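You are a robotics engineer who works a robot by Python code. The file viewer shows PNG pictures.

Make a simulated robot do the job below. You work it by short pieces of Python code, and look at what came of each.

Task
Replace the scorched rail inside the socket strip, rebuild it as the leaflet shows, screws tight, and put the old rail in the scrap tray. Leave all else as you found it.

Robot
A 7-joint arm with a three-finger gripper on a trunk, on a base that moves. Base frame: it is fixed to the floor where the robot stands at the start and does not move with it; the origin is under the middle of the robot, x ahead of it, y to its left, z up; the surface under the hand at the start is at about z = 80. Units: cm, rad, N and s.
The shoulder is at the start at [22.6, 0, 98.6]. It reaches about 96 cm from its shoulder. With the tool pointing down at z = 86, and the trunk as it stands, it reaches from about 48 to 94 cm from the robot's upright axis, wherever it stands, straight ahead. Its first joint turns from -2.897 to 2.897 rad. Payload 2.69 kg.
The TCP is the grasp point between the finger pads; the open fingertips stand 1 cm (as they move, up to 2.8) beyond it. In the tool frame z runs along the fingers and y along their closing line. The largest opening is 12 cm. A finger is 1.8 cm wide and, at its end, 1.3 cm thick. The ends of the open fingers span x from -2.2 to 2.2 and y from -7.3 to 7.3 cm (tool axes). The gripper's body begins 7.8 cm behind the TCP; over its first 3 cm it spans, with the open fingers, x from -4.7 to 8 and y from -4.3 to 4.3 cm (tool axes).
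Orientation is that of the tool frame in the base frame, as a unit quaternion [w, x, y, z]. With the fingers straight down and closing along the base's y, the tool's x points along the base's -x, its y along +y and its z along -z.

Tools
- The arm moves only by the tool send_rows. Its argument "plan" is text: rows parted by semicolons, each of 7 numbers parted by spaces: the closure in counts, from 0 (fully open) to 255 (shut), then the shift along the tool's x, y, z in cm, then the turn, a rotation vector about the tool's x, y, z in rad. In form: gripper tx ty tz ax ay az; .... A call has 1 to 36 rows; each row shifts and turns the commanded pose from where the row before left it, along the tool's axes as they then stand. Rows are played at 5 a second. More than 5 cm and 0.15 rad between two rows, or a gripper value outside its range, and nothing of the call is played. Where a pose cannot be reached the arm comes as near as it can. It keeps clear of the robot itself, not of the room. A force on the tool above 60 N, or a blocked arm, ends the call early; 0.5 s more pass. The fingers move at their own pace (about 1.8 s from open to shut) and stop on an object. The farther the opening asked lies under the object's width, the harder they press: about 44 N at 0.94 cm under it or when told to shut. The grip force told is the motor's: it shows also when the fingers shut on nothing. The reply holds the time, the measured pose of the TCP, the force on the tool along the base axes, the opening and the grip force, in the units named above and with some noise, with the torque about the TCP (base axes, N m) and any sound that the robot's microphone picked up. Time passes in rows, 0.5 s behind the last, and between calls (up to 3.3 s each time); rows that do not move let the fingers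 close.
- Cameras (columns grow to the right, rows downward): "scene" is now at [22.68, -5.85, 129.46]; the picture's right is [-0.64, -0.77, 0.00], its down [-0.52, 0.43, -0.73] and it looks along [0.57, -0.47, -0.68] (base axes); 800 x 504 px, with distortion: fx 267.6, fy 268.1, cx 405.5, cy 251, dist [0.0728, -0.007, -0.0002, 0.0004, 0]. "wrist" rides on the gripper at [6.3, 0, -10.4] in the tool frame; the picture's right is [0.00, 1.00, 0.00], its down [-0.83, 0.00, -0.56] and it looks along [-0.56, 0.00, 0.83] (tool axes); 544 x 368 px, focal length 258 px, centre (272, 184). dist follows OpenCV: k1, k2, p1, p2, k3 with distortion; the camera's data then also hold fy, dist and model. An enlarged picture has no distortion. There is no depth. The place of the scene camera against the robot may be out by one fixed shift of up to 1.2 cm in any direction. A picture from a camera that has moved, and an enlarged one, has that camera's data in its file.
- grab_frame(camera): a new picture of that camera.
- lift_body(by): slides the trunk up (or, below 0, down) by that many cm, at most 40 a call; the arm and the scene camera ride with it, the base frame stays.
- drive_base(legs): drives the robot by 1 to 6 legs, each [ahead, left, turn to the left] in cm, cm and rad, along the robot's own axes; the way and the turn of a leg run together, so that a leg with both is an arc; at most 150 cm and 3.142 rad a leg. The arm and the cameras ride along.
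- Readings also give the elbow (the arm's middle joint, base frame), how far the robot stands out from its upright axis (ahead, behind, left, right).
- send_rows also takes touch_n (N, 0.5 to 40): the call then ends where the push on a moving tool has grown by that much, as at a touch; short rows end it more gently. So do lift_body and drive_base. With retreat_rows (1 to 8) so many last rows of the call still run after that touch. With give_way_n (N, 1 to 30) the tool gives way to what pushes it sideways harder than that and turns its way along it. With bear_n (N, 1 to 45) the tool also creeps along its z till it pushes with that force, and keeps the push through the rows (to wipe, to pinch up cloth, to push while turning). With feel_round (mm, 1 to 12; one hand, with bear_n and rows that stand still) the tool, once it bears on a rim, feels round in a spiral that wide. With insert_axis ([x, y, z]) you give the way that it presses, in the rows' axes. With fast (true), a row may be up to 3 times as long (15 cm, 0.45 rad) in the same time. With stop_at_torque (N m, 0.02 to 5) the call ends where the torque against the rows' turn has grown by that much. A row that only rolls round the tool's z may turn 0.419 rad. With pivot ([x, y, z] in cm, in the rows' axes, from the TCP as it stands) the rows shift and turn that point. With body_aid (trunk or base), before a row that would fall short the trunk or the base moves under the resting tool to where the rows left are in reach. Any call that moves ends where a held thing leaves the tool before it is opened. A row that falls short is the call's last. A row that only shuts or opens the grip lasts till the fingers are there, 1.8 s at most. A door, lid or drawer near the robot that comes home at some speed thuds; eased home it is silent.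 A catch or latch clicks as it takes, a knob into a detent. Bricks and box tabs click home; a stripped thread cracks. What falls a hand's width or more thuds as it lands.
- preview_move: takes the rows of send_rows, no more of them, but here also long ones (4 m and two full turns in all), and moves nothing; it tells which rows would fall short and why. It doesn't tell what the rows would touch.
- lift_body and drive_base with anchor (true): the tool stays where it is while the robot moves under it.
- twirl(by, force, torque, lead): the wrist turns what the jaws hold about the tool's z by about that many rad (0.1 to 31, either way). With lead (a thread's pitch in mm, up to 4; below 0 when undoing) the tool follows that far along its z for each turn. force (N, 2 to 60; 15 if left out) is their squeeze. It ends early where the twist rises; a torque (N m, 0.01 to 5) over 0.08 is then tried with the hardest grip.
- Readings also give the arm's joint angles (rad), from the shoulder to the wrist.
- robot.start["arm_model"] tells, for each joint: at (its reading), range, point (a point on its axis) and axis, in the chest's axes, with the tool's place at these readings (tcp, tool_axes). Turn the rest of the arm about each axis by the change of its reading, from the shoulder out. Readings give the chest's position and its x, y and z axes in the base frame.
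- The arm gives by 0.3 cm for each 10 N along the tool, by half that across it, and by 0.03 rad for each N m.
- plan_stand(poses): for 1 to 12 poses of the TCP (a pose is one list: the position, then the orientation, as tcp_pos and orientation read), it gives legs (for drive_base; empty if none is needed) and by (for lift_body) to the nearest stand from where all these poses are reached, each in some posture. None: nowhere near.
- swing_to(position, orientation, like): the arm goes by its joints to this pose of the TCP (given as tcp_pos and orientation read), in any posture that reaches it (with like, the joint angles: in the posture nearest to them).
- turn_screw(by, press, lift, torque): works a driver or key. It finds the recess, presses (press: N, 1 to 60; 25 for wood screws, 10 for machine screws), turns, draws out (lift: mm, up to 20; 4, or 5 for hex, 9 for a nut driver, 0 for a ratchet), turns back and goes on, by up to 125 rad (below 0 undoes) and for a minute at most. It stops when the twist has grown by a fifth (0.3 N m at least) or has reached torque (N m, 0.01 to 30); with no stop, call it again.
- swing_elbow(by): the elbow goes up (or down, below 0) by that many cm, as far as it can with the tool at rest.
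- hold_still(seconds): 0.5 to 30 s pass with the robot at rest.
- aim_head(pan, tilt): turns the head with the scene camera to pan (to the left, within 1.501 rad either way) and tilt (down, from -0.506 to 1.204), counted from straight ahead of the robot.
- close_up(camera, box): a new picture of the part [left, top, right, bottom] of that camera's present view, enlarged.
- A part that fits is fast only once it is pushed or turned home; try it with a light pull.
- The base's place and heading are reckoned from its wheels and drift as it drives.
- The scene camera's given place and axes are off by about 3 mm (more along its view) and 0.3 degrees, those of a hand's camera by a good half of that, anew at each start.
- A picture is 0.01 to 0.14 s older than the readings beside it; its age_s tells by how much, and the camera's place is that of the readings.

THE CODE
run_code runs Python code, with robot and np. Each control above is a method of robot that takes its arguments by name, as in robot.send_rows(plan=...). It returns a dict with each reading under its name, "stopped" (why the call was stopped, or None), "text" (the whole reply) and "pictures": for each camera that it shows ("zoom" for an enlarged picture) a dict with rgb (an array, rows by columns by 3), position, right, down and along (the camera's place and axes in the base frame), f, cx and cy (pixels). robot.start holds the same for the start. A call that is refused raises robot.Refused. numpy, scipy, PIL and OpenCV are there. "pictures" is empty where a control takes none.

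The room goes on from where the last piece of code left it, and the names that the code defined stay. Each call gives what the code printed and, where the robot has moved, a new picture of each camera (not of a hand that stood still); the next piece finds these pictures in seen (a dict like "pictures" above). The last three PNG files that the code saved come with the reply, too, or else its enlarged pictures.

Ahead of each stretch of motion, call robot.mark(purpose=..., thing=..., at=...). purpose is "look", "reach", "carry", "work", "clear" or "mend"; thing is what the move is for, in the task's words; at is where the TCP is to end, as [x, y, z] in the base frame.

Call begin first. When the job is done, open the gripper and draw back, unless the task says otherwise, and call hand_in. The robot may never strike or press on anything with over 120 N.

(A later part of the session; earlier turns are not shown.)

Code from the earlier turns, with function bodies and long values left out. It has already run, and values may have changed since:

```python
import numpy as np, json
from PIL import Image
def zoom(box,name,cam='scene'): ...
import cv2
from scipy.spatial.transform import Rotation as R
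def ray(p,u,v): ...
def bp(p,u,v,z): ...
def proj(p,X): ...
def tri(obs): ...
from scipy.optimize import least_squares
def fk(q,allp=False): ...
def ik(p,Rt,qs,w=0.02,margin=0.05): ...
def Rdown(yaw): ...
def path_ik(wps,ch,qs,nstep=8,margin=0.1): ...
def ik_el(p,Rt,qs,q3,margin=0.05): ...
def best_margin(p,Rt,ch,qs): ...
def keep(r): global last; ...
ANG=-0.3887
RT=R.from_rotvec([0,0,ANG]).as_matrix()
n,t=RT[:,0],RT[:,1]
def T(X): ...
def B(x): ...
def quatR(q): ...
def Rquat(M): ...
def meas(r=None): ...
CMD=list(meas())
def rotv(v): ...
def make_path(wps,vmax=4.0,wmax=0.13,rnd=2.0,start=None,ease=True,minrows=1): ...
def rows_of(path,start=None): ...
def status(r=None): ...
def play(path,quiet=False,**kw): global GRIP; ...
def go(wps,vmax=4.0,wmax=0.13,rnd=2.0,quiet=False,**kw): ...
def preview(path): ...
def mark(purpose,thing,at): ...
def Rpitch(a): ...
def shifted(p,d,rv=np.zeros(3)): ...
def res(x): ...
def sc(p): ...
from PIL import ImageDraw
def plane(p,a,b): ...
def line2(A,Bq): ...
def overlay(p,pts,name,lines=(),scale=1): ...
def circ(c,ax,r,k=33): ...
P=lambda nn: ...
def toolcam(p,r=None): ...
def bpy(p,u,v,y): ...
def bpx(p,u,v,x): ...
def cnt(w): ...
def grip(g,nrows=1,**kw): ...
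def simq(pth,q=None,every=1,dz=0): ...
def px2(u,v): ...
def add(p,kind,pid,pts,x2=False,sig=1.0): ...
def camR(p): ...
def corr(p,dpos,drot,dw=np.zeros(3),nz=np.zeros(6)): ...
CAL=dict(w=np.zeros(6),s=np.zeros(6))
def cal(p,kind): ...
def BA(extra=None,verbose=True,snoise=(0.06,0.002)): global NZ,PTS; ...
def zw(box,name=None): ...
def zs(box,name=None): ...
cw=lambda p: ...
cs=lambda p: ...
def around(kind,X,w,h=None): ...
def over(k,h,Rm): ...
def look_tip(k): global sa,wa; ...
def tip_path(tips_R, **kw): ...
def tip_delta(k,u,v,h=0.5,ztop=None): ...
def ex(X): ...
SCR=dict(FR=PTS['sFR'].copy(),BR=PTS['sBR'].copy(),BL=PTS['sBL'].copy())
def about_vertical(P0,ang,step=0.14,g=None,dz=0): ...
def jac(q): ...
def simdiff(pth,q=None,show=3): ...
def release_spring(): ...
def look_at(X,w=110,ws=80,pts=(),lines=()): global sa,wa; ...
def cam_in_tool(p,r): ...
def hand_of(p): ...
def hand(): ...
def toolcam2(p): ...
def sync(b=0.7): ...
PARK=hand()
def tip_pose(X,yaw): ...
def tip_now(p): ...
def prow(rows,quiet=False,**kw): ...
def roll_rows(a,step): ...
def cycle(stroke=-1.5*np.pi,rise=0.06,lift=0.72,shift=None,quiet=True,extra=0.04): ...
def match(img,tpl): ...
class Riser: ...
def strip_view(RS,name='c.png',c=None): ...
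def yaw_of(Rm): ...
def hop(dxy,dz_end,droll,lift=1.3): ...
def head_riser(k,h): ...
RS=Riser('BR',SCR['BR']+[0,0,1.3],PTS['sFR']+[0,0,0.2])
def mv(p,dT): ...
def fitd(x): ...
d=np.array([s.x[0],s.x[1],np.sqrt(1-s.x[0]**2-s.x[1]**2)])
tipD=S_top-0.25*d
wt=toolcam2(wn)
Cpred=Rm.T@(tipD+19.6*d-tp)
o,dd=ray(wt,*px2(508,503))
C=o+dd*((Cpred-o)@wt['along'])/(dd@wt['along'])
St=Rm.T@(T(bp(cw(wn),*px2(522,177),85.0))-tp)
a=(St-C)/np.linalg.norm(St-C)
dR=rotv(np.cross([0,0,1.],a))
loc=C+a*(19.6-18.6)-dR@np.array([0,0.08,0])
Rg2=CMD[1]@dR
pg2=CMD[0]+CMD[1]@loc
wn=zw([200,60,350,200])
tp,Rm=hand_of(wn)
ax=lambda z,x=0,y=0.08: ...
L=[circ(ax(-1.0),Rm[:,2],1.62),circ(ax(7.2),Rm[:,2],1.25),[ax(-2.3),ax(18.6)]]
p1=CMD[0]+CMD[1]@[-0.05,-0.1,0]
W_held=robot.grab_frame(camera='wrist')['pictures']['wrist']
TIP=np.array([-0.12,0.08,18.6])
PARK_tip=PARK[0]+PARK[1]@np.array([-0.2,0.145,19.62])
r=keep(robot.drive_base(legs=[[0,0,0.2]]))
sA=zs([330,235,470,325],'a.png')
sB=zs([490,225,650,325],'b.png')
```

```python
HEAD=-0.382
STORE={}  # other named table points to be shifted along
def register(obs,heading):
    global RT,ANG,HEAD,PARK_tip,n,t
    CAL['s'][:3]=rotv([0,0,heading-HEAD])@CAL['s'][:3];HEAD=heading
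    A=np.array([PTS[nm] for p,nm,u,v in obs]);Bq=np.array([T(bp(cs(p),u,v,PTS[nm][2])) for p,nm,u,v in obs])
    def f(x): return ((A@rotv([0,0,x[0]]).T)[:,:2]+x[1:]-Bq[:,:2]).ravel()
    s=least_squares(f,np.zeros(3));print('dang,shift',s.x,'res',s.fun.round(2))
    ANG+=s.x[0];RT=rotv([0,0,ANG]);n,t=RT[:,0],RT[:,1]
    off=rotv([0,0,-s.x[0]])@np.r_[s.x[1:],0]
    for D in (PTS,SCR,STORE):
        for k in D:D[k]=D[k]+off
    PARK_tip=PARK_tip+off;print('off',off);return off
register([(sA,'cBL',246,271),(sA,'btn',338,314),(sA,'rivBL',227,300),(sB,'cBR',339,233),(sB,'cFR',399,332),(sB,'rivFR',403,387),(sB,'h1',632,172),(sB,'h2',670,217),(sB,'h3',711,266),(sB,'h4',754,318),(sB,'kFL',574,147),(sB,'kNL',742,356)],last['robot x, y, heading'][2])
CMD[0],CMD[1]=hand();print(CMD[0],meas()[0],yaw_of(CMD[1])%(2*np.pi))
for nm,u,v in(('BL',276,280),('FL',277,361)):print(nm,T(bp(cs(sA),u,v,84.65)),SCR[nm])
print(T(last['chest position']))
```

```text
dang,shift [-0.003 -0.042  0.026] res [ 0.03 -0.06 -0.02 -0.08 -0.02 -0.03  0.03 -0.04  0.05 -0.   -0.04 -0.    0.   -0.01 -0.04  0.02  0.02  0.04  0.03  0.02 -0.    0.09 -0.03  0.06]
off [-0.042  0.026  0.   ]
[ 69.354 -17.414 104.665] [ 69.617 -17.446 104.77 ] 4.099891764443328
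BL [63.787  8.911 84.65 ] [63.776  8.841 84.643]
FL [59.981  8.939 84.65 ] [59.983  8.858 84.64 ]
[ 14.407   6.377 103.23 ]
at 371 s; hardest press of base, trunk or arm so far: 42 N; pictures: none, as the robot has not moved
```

```python
def tip_now(p=None):
    tp,Rm=hand_of(p) if p is not None else hand();return tp+Rm@TIP
def fast_to(tipgoal,yaw,lift_z,step=0.3,vmax=3.5):
    tp0=CMD[0]+CMD[1]@TIP;y0=yaw_of(CMD[1]);
    y0=y0+2*np.pi if y0<-1.2 else y0
    R0=CMD[1];Rg=Rdown(yaw);tilt=R.from_matrix(Rdown(y0)@R0.T).as_rotvec()
    N=int(max(np.ceil(abs(yaw-y0)/step),np.ceil(np.linalg.norm(tipgoal[:2]-tp0[:2])/vmax),3))+1;w=np.ones(N);w[0]=w[-1]=0.5;s=np.cumsum(w)/w.sum();out=[]
    for f in s:
        Rm=rotv([0,0,(yaw-y0)*f])@rotv(tilt*f)@R0;p=tp0+(tipgoal-tp0)*f;p[2]=lift_z if f>0.1 else (lift_z+tp0[2])/2;out.append((p,Rm))
    out.append((np.r_[tipgoal[:2],(lift_z+tipgoal[2])/2],Rg));out.append((tipgoal.copy(),Rg))
    return [(p-Rm@TIP,Rm,255) for p,Rm in out]
pth=fast_to(SCR['BL']+[0,0,0.5],0.08,86.4)
qq=simdiff(pth,show=4)
mark('reach','screw',pth[-1][0])
play(pth,fast=True);sync()
look_tip('BL')
```

```text
0 [ 69.2 -16.5 104.8] [-0.12  1.99  1.34  1.51  1.15  1.8  -2.09] [ 56.  16. 119.]
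4 [ 67.7  -9.  105. ] [-0.29  1.85  1.15  1.68  1.23  1.94 -0.97] [ 56.  22. 114.]
8 [ 66.1  -1.6 105. ] [-0.46  1.76  1.04  1.81  1.23  2.02  0.21] [ 53.  28. 112.]
12 [ 64.3   5.9 105. ] [-0.68  1.76  1.01  1.9   1.18  2.02  1.47] [ 49.  34. 112.]
16 [ 63.7   8.8 103.7] [-0.77  1.74  1.02  1.95  1.18  2.    1.96] [ 46.  36. 111.]
t=374.4 tcp [ 63.83   8.85 103.73] cmd [ 63.66   8.75 103.74] rot err [0.    0.    0.002] F [ 0.1 -0.1 -0.8] M [ 0.01 -0.02 -0.01] w 3.2 gf 44.1 stop None
   q [-0.855, 1.895, 1.119, 1.944, 1.087, 1.843, 2.039] elbow [ 43.  36. 116.] trunk [-60.9, 0.5]
   >> joints allow a turn about the tool's z of: [1.047, -5.061] | hardest press of base, trunk or arm so far: 42 N
tip-screw [0.092 0.099 0.556]
at 374 s; hardest press of base, trunk or arm so far: 42 N; pictures: scene, wrist, a.png, b.png
```

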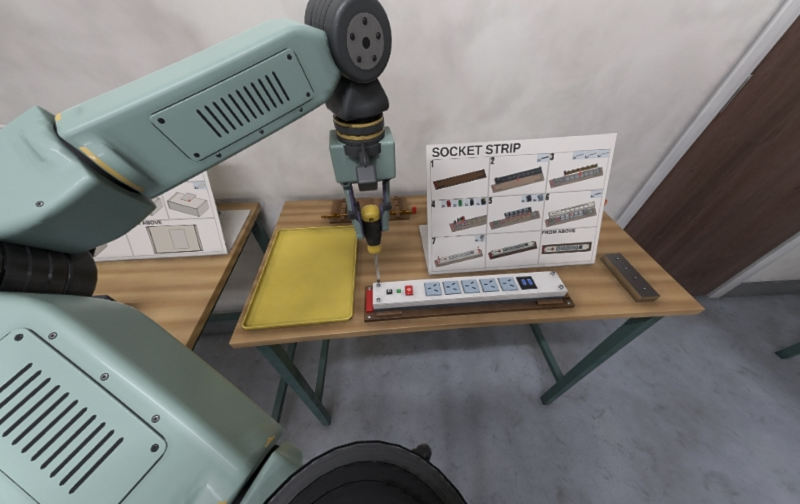

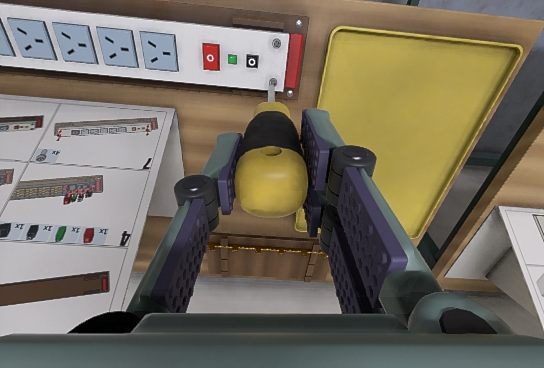

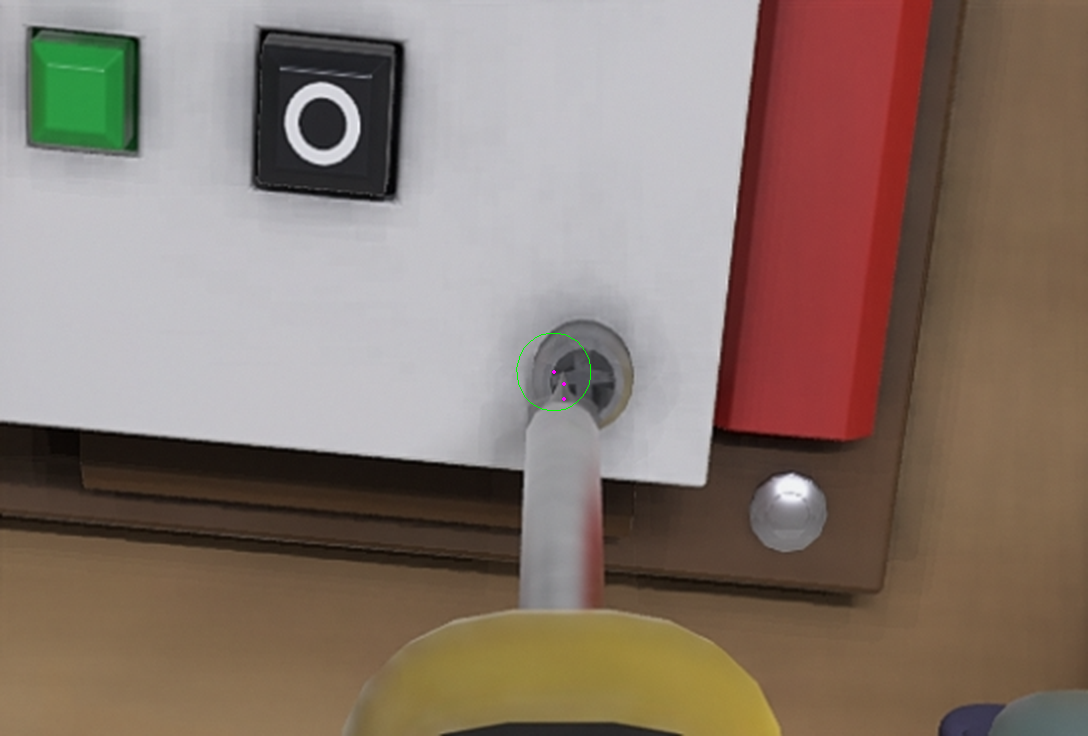

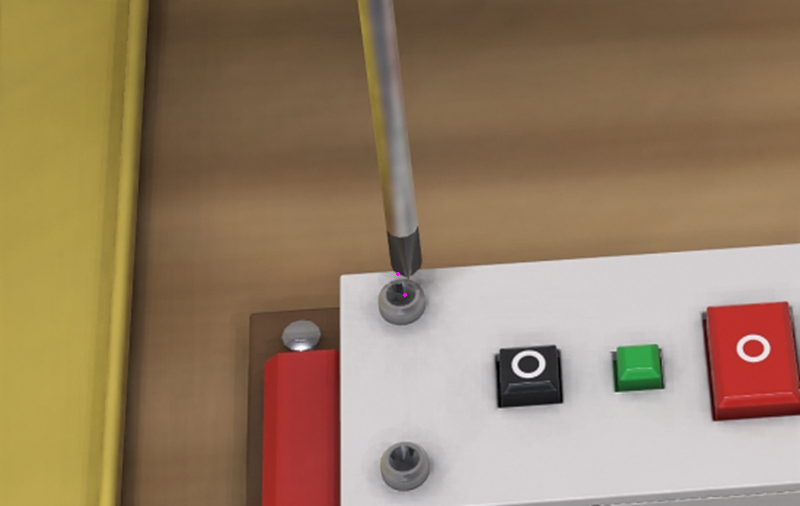

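```python
dl=tip_delta('BL',581,380,h=0.15,ztop=84.66)
mark('work','screw',CMD[0]+dl+[0,0,-0.65])
go([(CMD[0]+dl,rotv([0,0,0.06])@CMD[1]),(CMD[0]+dl+[0,0,-0.65],None)],vmax=0.35,rnd=0)
FRAMES=[]
def cycle(stroke=-1.5*np.pi,rise=0.06,lift=0.75,step=0.3,extra=0.03,first=False):
    back=roll_rows(-stroke-np.sign(stroke)*extra,0.41);fw=roll_rows(stroke+np.sign(stroke)*extra,step)
    rows=fw if first else [(-lift*0.6,0),(-lift*0.4,0)]+back+[((lift-rise)*0.6,0),((lift-rise)*0.4,0)]+fw
    if len(rows)>36: prow(rows[:len(rows)-len(fw)],quiet=True);rows=fw
    r=prow(rows,quiet=True)
    p=robot.grab_frame(camera='wrist')['pictures']['wrist'];FRAMES.append(p)
    hole=match(p['rgb'][120:190,230:315],W_held['rgb'][140:170,250:295])[0]-[20,20]
    print('t=%.1f'%r['time_s'],'tip',tip_now(p).round(2),'F',T(r['wrist_force']).round(1),'M',T(r['torque']).round(2),'q',r['joint angles'][:2],r['joint angles'][5:],'w',r['gripper_width'],'slip px',hole.round(1),r['stopped'] or '',[l for l in r['text'].split('\n') if 'sound' in l or 'lean' in l or 'click' in l or 'heard' in l])
    return r
r=cycle(first=True)
RS=Riser('BL',SCR['BL']+[0,0,1.2],PTS['btn'])
prev=0
for i in range(3):
    r=cycle()
    h,side,m=RS.rise();print('   rise %.3f side %.3f match %.2f'%(h,side,m))
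    if r['stopped'] or h-prev>0.16 or h-prev<0.015 or 'leant' in r['text']: break
    prev=h
strip_view(RS)
look_tip('BL')
```

```text
screw [63.816  9.087 84.66 ] delta [-0.051  0.147 -0.389]
t=375.5 tcp [ 63.89   8.94 102.81] cmd [ 63.71   8.99 102.76] rot err [ 0.004  0.001 -0.006] F [0.  1.5 1.4] M [ 0.13  0.06 -0.05] w 3.2 gf 43.3 stop None
   q [-0.862, 1.894, 1.138, 1.958, 1.096, 1.824, 1.988] elbow [ 43.  36. 116.] trunk [-60.9, 0.5]
   >> joints allow a turn about the tool's z of: [1.047, -5.061] | hardest press of base, trunk or arm so far: 42 N
t=379.4 tip [63.84  9.   84.3 ] F [ 0.2 -0.1  5. ] M [-0.04 -0.05 -0.08] q [-0.92, 2.007] [1.71, -2.695] w 3.2 slip px [-0.4  0.1]  []
t=386.6 tip [63.82  8.98 84.26] F [1.5 0.3 6.7] M [ 0.03 -0.15  0.  ] q [-0.937, 2.039] [1.684, -2.674] w 3.2 slip px [-0.4  0.1]  []
   rise 0.052 side -0.033 match 0.99
t=393.9 tip [63.71  8.99 84.42] F [1.1 0.7 4. ] M [-0.01 -0.19 -0.03] q [-0.93, 2.021] [1.703, -2.69] w 3.2 slip px [-0.5  0.1]  []
   rise 0.132 side -0.042 match 0.97
t=401.1 tip [63.82  8.91 84.45] F [-0.4  0.9  5.5] M [ 0.03 -0.09 -0.03] q [-0.929, 2.037] [1.695, -2.679] w 3.2 slip px [-0.5  0.1]  []
   rise 0.187 side -0.012 match 0.96
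tip-screw [ 0.046  0.068 -0.198]
at 401 s; hardest press of base, trunk or arm so far: 42 N; pictures: scene, wrist, c.png, a.png, b.png
```

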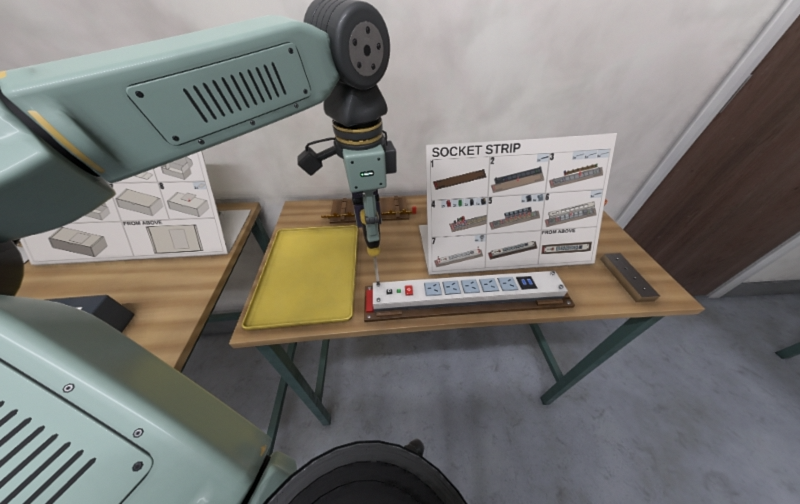

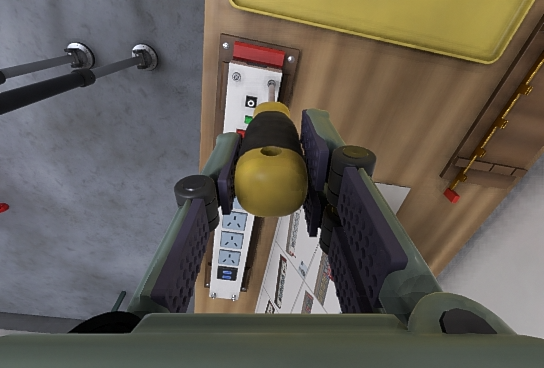

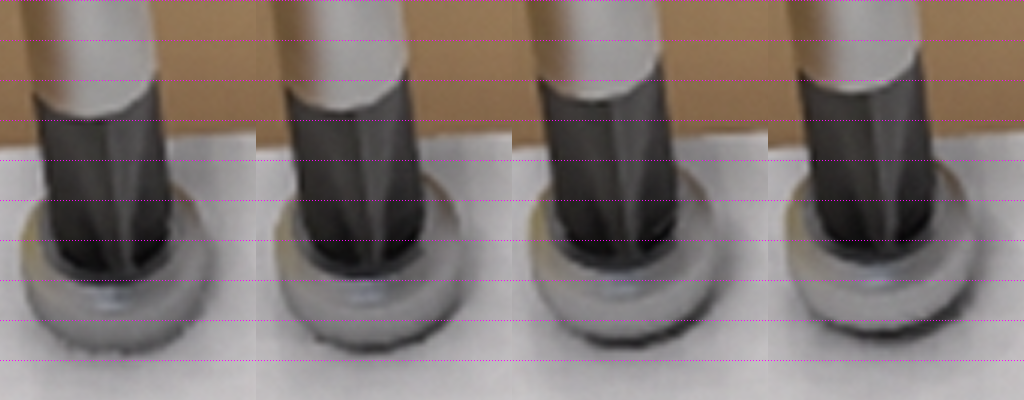

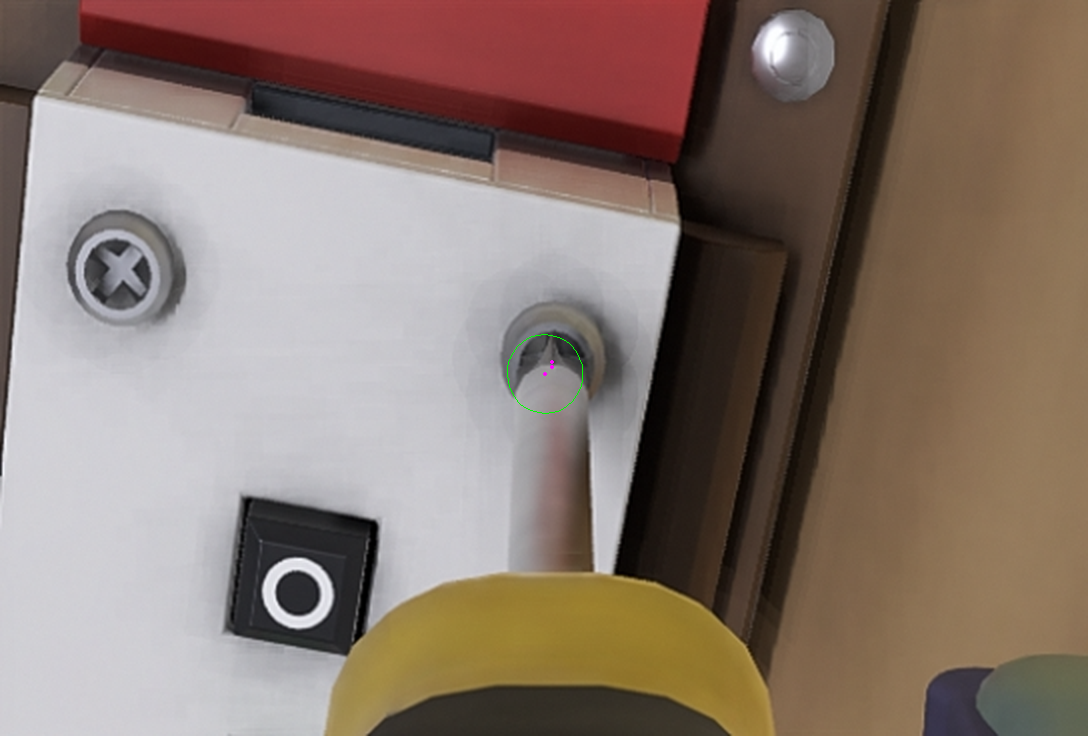

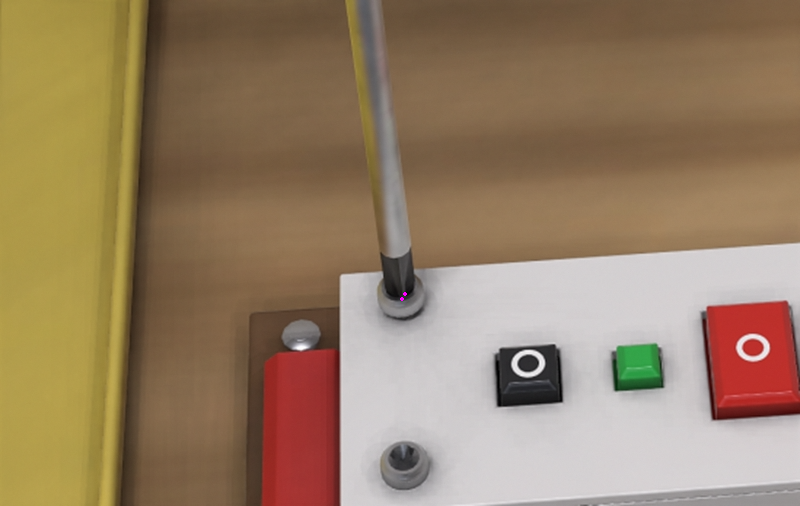

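```python
for i in range(2):
    r=cycle(step=0.24,rise=0.07)
    h,side,m=RS.rise();print('   rise %.3f side %.3f match %.2f'%(h,side,m))
    if r['stopped'] or h-prev<0.035 or 'leant' in r['text']: break
    prev=h
strip_view(RS)
look_tip('BL')
```

```text
t=409.4 tip [63.81  8.92 84.57] F [ 1.2 -0.2  5.8] M [-0.24 -0.18 -0.02] q [-0.93, 2.011] [1.707, -2.691] w 3.2 slip px [-0.5  0.1]  []
   rise 0.245 side -0.032 match 0.96
t=417.7 tip [63.76  8.89 84.53] F [1.  0.5 3.7] M [-0.01 -0.06  0.01] q [-0.942, 2.054] [1.677, -2.674] w 3.2 slip px [-0.4  0.1]  []
   rise 0.313 side -0.034 match 0.96
tip-screw [-0.012  0.049 -0.111]
at 418 s; hardest press of base, trunk or arm so far: 42 N; pictures: scene, wrist, c.png, a.png, b.png
```

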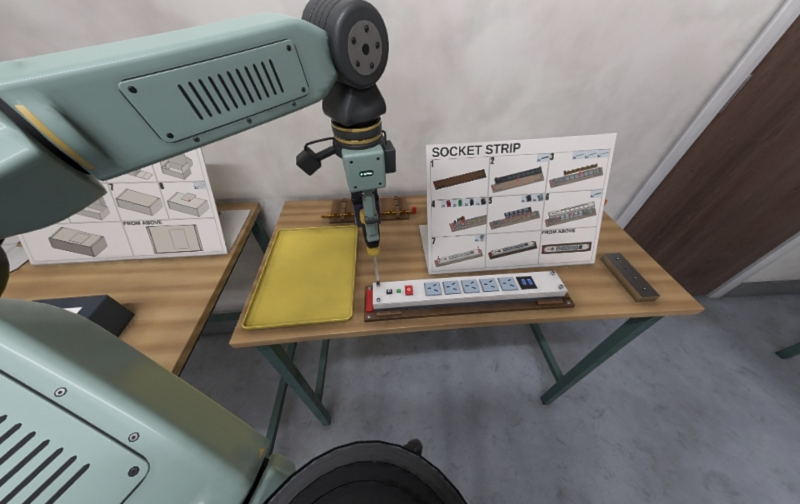

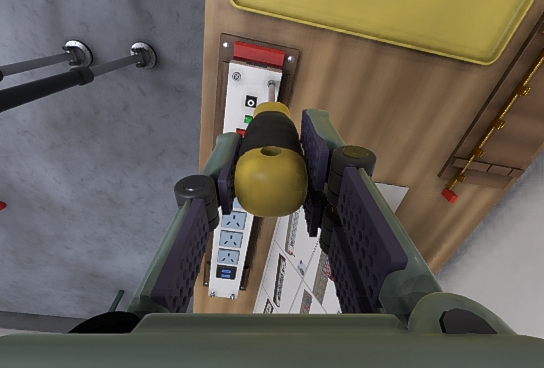

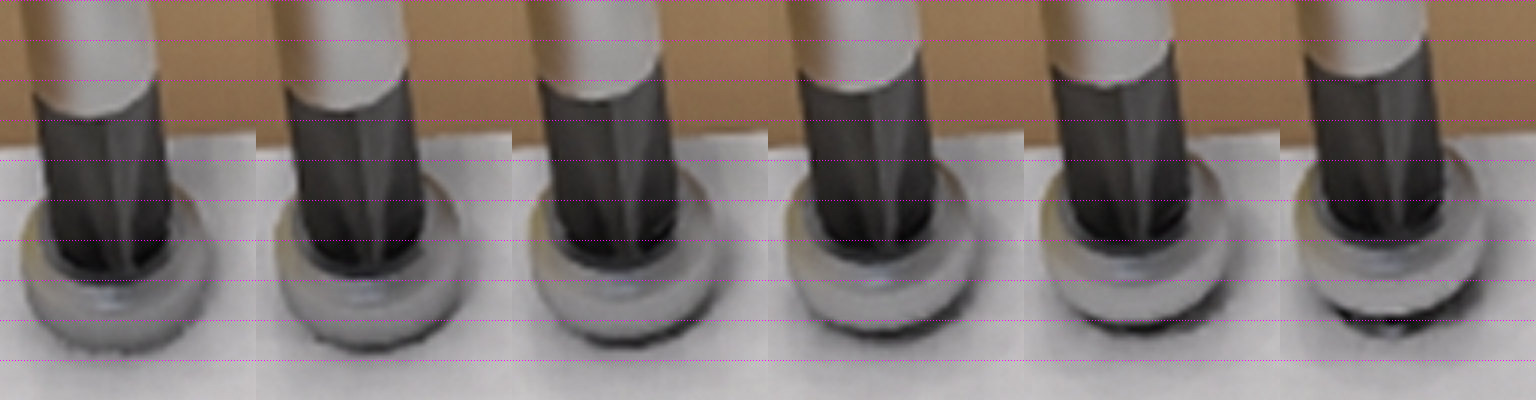

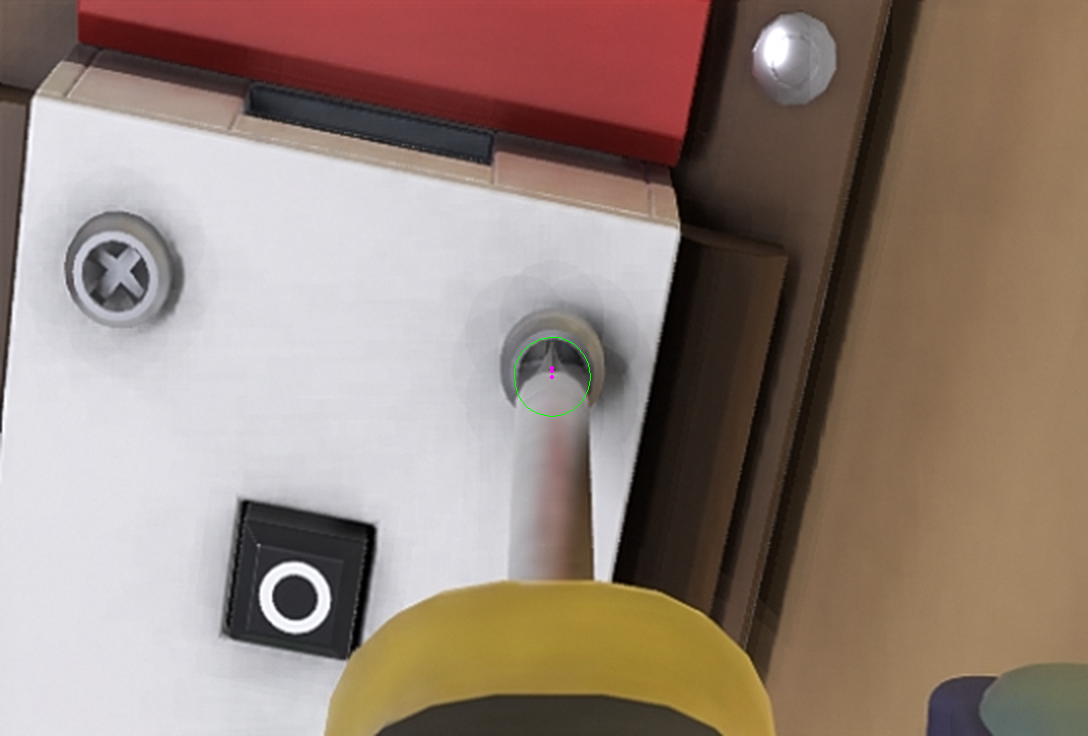

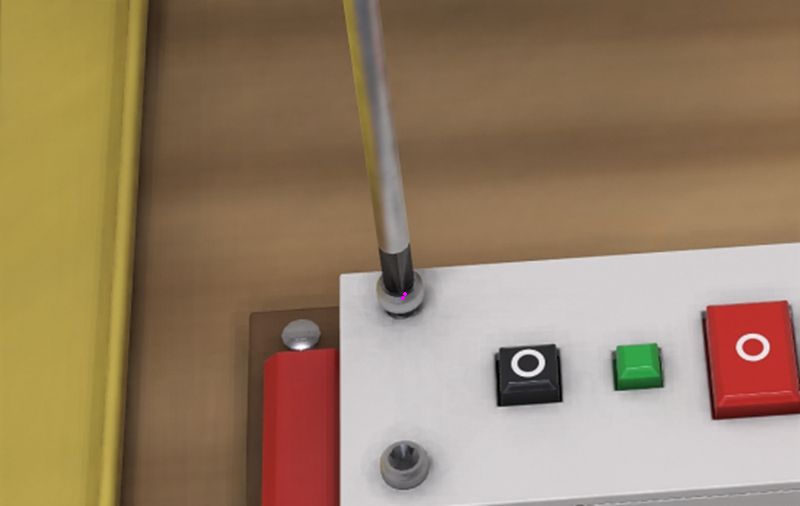

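```python
def head_heights(keys=('BL','FL','BR','FR'),hs=None):
    ims=[]
    for k in keys:
        z=zs(around('s',SCR[k],60));c=cs(z)
        im=Image.fromarray(z['rgb']);u,v=proj(c,B(SCR[k]))
        cr=np.array(im.crop((int(u-70),int(v-80),int(u+70),int(v+80))).resize((420,480),Image.BICUBIC))
        I=Image.fromarray(cr);D=ImageDraw.Draw(I)
        f=lambda X:tuple((proj(c,B(X))-[int(u-70),int(v-80)]+0.5)*3)
        cn=PTS['c'+k] if 'c'+k in PTS else PTS['cBL']+PTS['cFR']-PTS['cBR']
        x,y=f(cn);D.ellipse([x-2,y-2,x+2,y+2],fill=(255,0,255))
        for h,col in ((0,(0,255,0)),(0.4,(255,0,0))):
            D.line([f(X) for X in circ(SCR[k]+[0,0,h-0.22],[0,0,1],0.465)],fill=col)
        ims.append(np.array(I))
    Image.fromarray(np.hstack(ims)).save('c.png')
head_heights()
```

```text
at 418 s; hardest press of base, trunk or arm so far: 42 N; pictures: c.png
```

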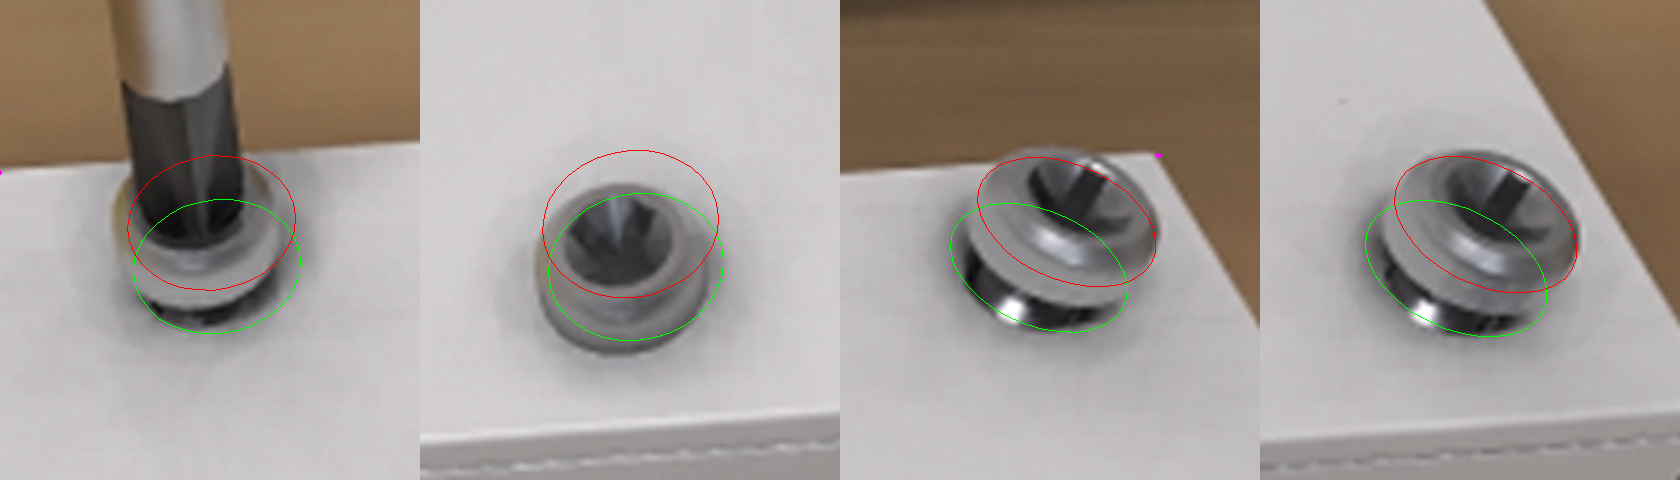

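```python
r=cycle(stroke=-np.pi,step=0.2,rise=0.03)
h,side,m=RS.rise();print('   rise %.3f side %.3f match %.2f'%(h,side,m))
strip_view(RS)
print(yaw_of(CMD[1])%(2*np.pi))
```

```text
t=424.2 tip [63.86  8.98 84.69] F [-0.1 -0.   5.1] M [-0.06 -0.07  0.01] q [-0.93, 2.012] [1.709, -2.7] w 3.2 slip px [-0.5  0.1]  []
   rise 0.300 side -0.081 match 0.96
4.884939415117746
at 424 s; hardest press of base, trunk or arm so far: 42 N; pictures: scene, wrist, c.png
```

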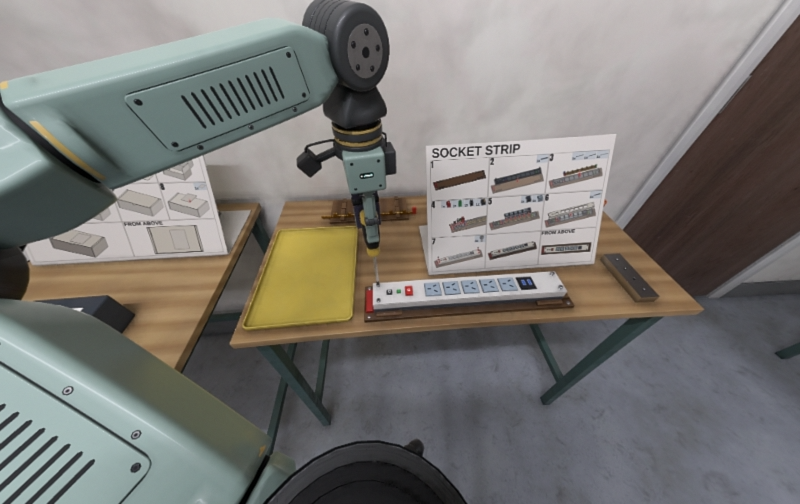

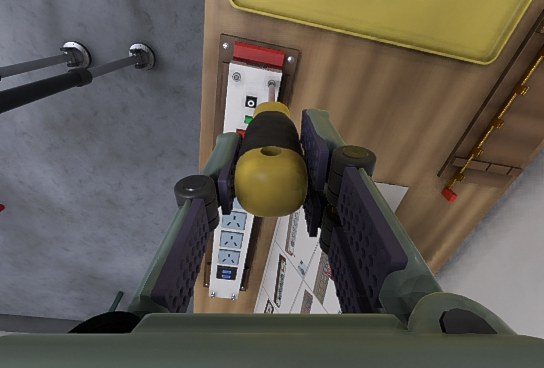

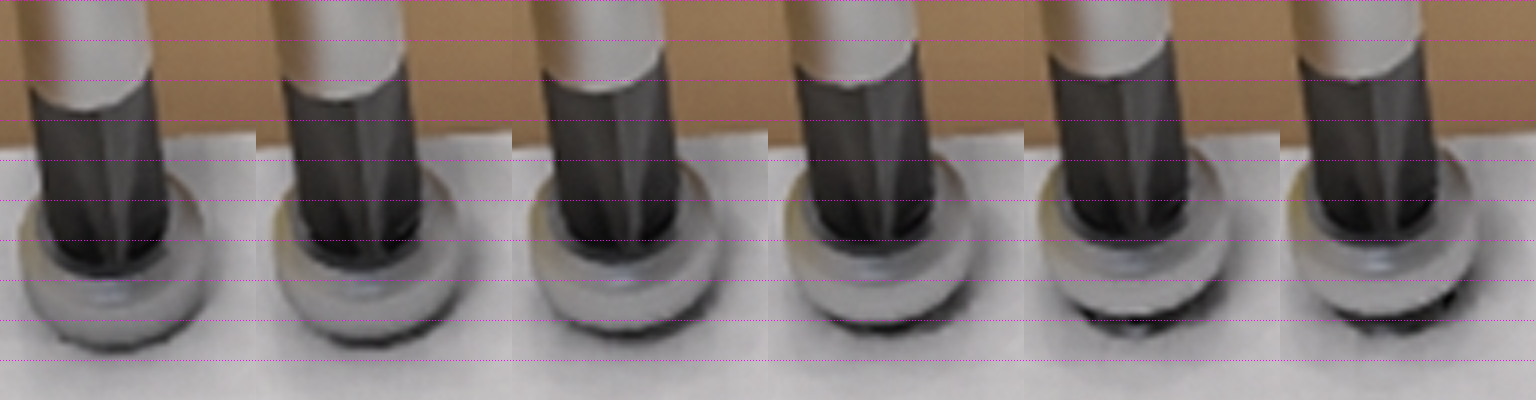

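```python
pth=hop((SCR['FL']-SCR['BL'])[:2],-0.38+0.5+0.4,4.885+0.62)
mark('reach','screw',pth[-1][0])
play(pth,fast=True)
look_tip('FL')
```

```text
t=428.3 tcp [ 60.     9.11 103.59] cmd [ 59.88   9.11 103.63] rot err [-0.004 -0.002  0.004] F [-0.7  0.1 -1.1] M [0.01 0.   0.02] w 3.2 gf 43.9 stop None
   q [-0.908, 1.845, 1.037, 2.059, 1.054, 1.88, 2.658] elbow [ 42.  38. 115.] trunk [-60.9, 0.5]
   >> joints allow a turn about the tool's z of: [0.349, -5.76] | hardest press of base, trunk or arm so far: 42 N
tip-screw [-0.074  0.167  0.408]
at 428 s; hardest press of base, trunk or arm so far: 42 N; pictures: scene, wrist, a.png, b.png
```

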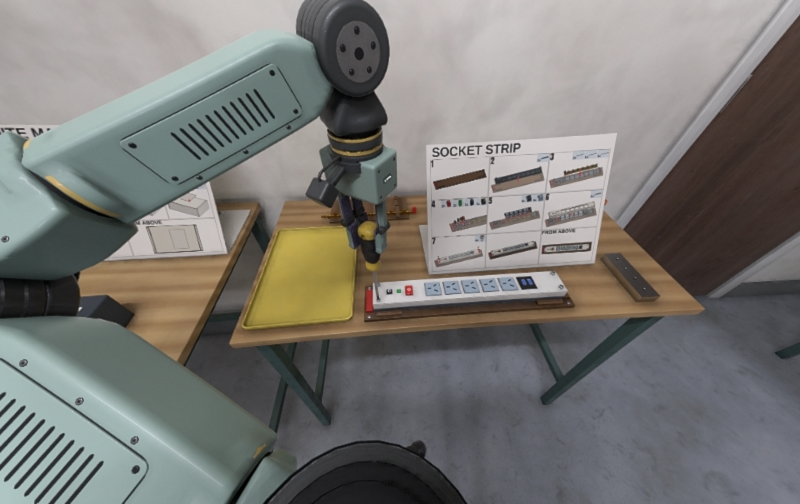

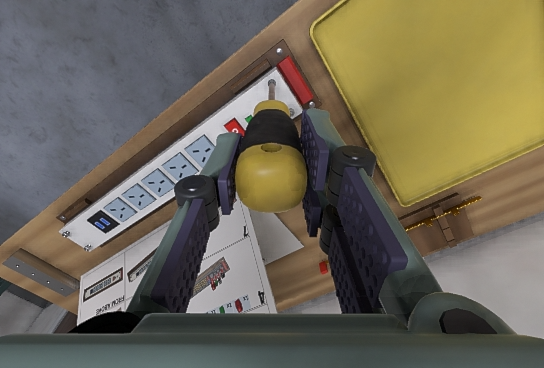

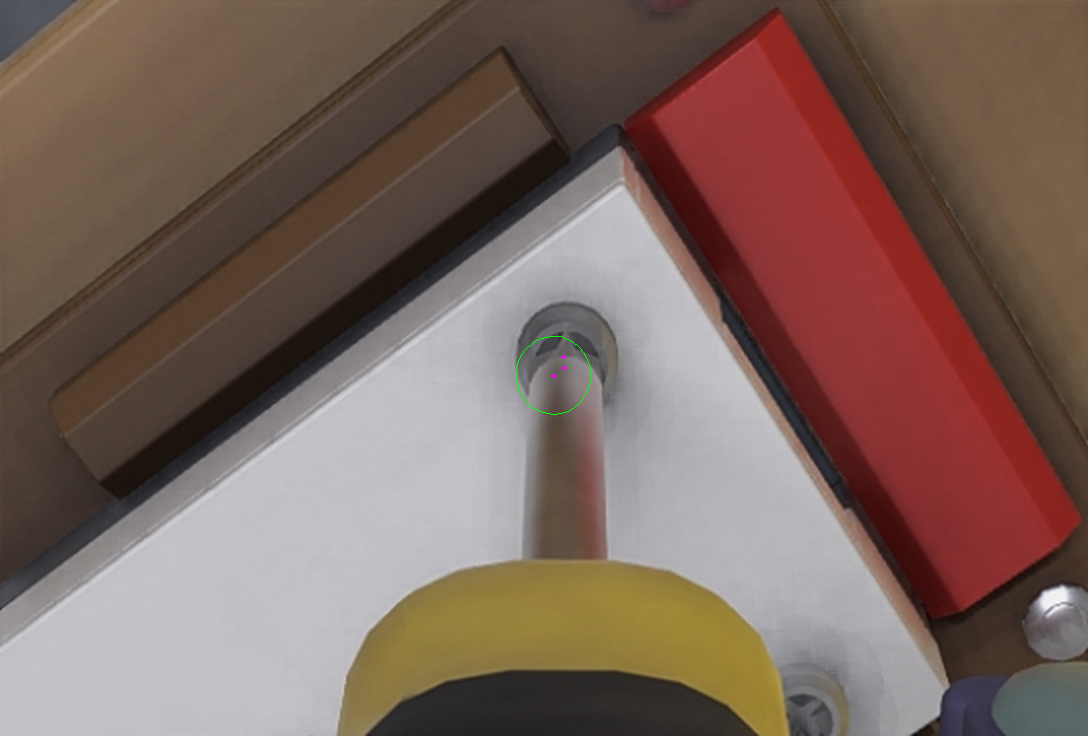

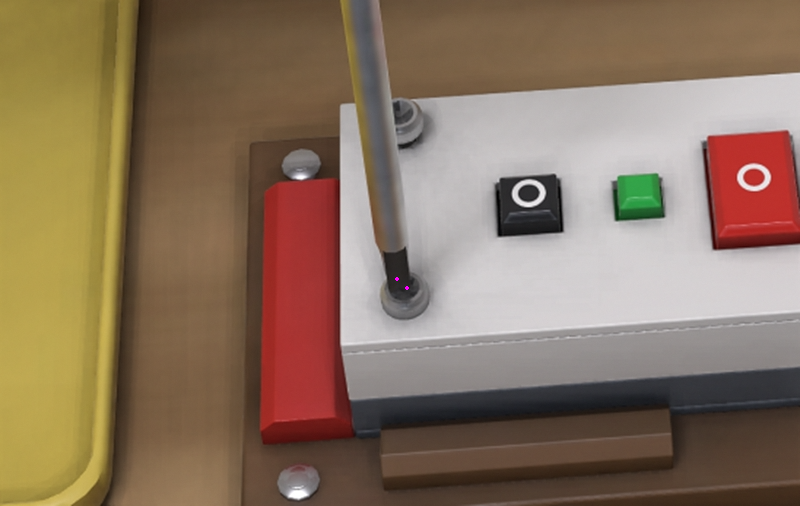

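```python
pn=robot.grab_frame(camera='wrist')['pictures']['wrist']
a=FRAMES[-1]['rgb'];b=pn['rgb']
up=lambda im:cv2.resize(im[70:230,215:330],None,fx=4,fy=4,interpolation=cv2.INTER_CUBIC)
o=np.hstack([up(a),up(b)]);o[::40,::4]=(255,0,255);Image.fromarray(o).save('c.png')
print(last['text'])
```

```text
time_s: 428.3
tcp_pos: [58.94, -14.46, 103.59]
orientation: [0.001, 0.483, 0.876, -0.002]
wrist_force: [-0.6, 0.4, -1.1]
torque: [0.01, 0.0, 0.02]
gripper_width: 3.2
grip_force: 43.9
joint angles: [-0.908, 1.845, 1.037, 2.059, 1.054, 1.88, 2.658]
elbow: [52.96, 18.96, 114.68]
joints allow a turn about the tool's z of: [0.349, -5.76]
trunk travel left (down, up): [-60.9, 0.5]
robot x, y, heading: [3.27, 2.47, -0.182]
stands out: [62.6, 30.6, 31.8, 30.6]
chest position: [15.74, 0.29, 103.09]
chest axes: [[0.984, -0.1782, -0.0001], [0.1782, 0.984, 0.0], [0.0001, 0.0, 1.0]]
head pan, tilt: [-0.3, 0.801]
hardest press of base, trunk or arm so far: 42 N
at 428 s; hardest press of base, trunk or arm so far: 42 N; pictures: c.png
```

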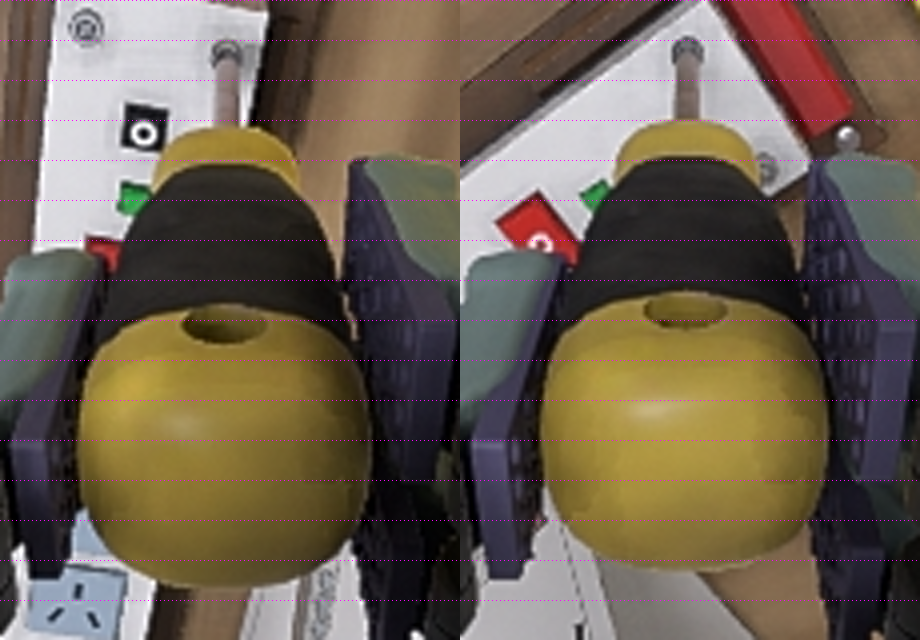

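```python
TIP=np.array([-0.12,0.08,18.93]);W_held=pn
mark('work','screw',CMD[0]+[0,0,-0.5])
prow([(0.25,0),(0.25,0)])
Fz=T(last['wrist_force'])[2]
if Fz<2.5: prow([(min((4.5-Fz)/33,0.2),0)])
r=cycle(first=True)
RS=Riser('FL',SCR['FL']+[0,0,1.2],PTS['btn'])
prev=0
for i in range(4):
    r=cycle()
    h,side,m=RS.rise();print('   rise %.3f side %.3f match %.2f'%(h,side,m))
    if r['stopped'] or h-prev>0.16 or h-prev<0.015 or 'leant' in r['text']: break
    prev=h
strip_view(RS)
```

```text
t=429.0 tcp [ 59.92   9.02 103.25] cmd [ 59.88   9.11 103.13] rot err [-0.005 -0.004  0.008] F [1.2 0.8 1.1] M [-0.05 -0.18  0.01] w 3.2 gf 44.1 stop None
   q [-0.909, 1.836, 1.042, 2.072, 1.065, 1.869, 2.655] elbow [ 42.  38. 114.] trunk [-60.9, 0.5]
   >> joints allow a turn about the tool's z of: [0.349, -5.76] | hardest press of base, trunk or arm so far: 42 N
t=429.3 tcp [ 59.92   9.   103.25] cmd [ 59.88   9.11 103.03] rot err [-0.005 -0.004  0.008] F [-0.2  0.   5.3] M [-0.   -0.13  0.  ] w 3.2 gf 43.5 stop None
   q [-0.909, 1.838, 1.044, 2.07, 1.065, 1.869, 2.655] elbow [ 42.  38. 114.] trunk [-60.9, 0.5]
   >> joints allow a turn about the tool's z of: [0.349, -5.76] | hardest press of base, trunk or arm so far: 42 N
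t=433.1 tip [59.94  9.03 84.26] F [ 0.6 -0.6  4.3] M [-0.23 -0.08  0.05] q [-0.991, 1.984] [1.731, -1.99] w 3.2 slip px [ 0.2 -0.4]  []
t=440.4 tip [59.97  8.88 84.33] F [-0.1 -0.5  6.4] M [-0.11  0.04  0.02] q [-1.002, 2.012] [1.707, -1.983] w 3.2 slip px [ 0.2 -0.4]  []
   rise 0.037 side 0.044 match 1.00
t=447.6 tip [59.95  8.97 84.48] F [1.4 0.1 9.1] M [-0.21 -0.12 -0.06] q [-0.998, 1.981] [1.728, -1.99] w 3.2 slip px [ 0.2 -0.4]  []
   rise 0.089 side 0.016 match 0.99
t=454.8 tip [59.98  8.98 84.36] F [ 0.8 -0.   4.4] M [-0.11 -0.06  0.02] q [-0.995, 2.012] [1.716, -1.974] w 3.2 slip px [ 0.2 -0.4]  []
   rise 0.169 side 0.025 match 0.99
t=462.3 tip [60.01  8.96 84.55] F [ 0.2 -0.7  5.4] M [-0.11 -0.06 -0.02] q [-0.983, 1.976] [1.745, -2.0] w 3.2 slip px [ 0.2 -0.4]  []
   rise 0.226 side 0.011 match 0.98
at 462 s; hardest press of base, trunk or arm so far: 42 N; pictures: scene, wrist, c.png
```

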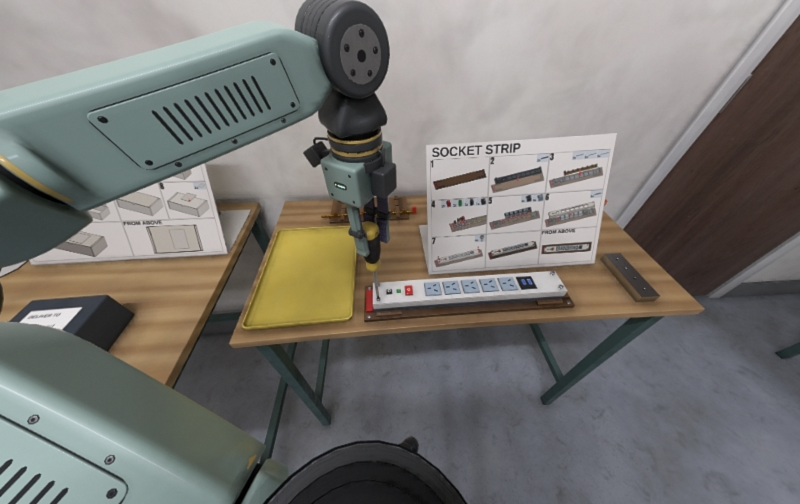

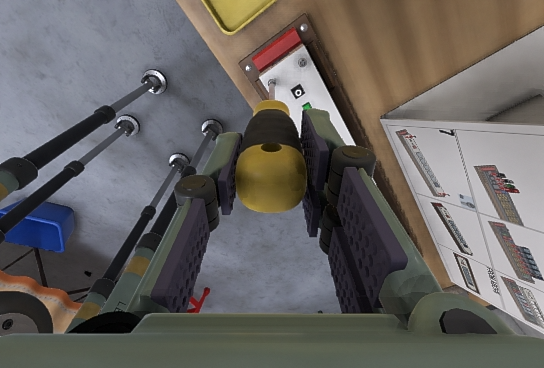

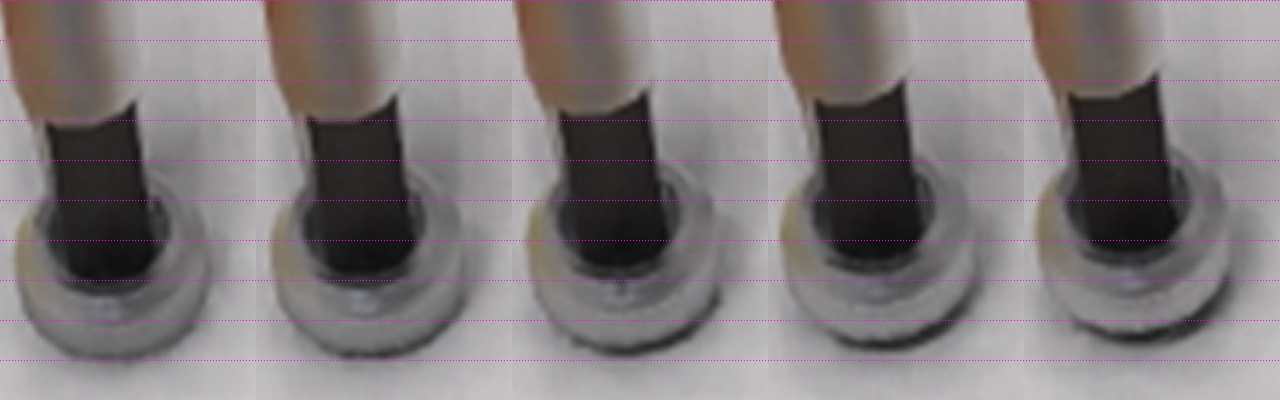

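```python
for st in (-1.5*np.pi,-np.pi):
    r=cycle(stroke=st,step=0.22,rise=0.065 if st<-4 else 0.03)
    h,side,m=RS.rise();print('   rise %.3f side %.3f match %.2f'%(h,side,m))
    if r['stopped']: break
strip_view(RS)
```

```text
t=471.0 tip [59.96  8.91 84.56] F [-0.1 -0.8  8.2] M [-0.08 -0.03 -0.02] q [-1.0, 2.002] [1.719, -1.991] w 3.2 slip px [ 0.2 -0.5]  []
   rise 0.264 side 0.051 match 0.99
t=477.1 tip [59.95  9.   84.57] F [-0.6  0.6  4.4] M [ 0.   -0.09  0.02] q [-1.005, 2.016] [1.707, -1.976] w 3.2 slip px [ 0.2 -0.5]  []
   rise 0.342 side 0.056 match 0.98
at 477 s; hardest press of base, trunk or arm so far: 42 N; pictures: scene, wrist, c.png
```

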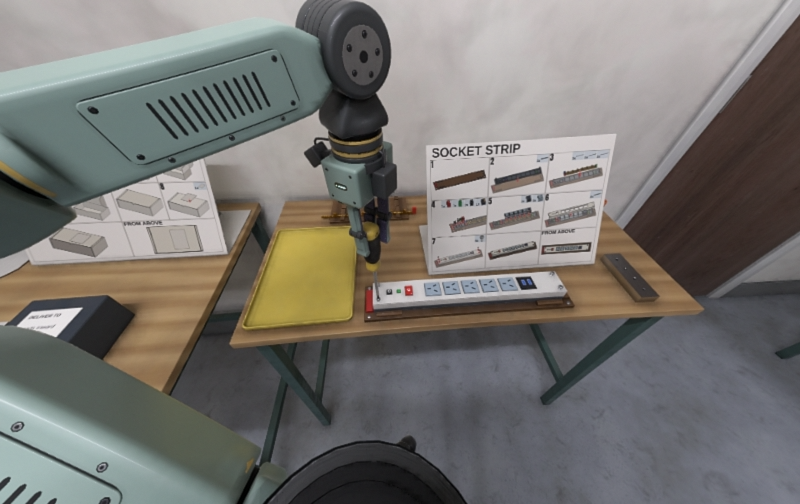

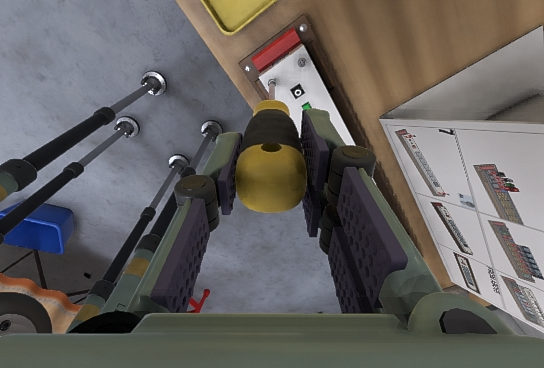

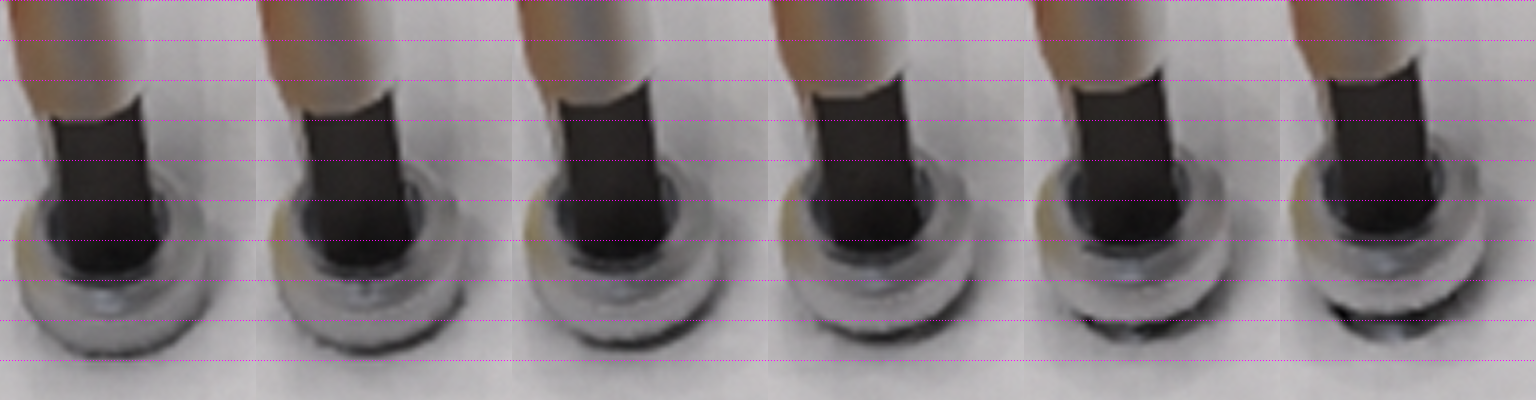

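```python
r=cycle(stroke=-np.pi,step=0.2,rise=0.02)
h,side,m=RS.rise();print('   rise %.3f side %.3f match %.2f'%(h,side,m))
strip_view(RS)
```

```text
t=483.6 tip [60.    9.1  84.77] F [-0.4  0.9  4.2] M [ 0.08 -0.03 -0.62] q [-0.977, 1.974] [1.751, -1.974] w 3.01 slip px [  1.8 -20. ]  []
   rise 0.373 side -0.037 match 0.97
at 484 s; hardest press of base, trunk or arm so far: 42 N; pictures: scene, wrist, c.png
```

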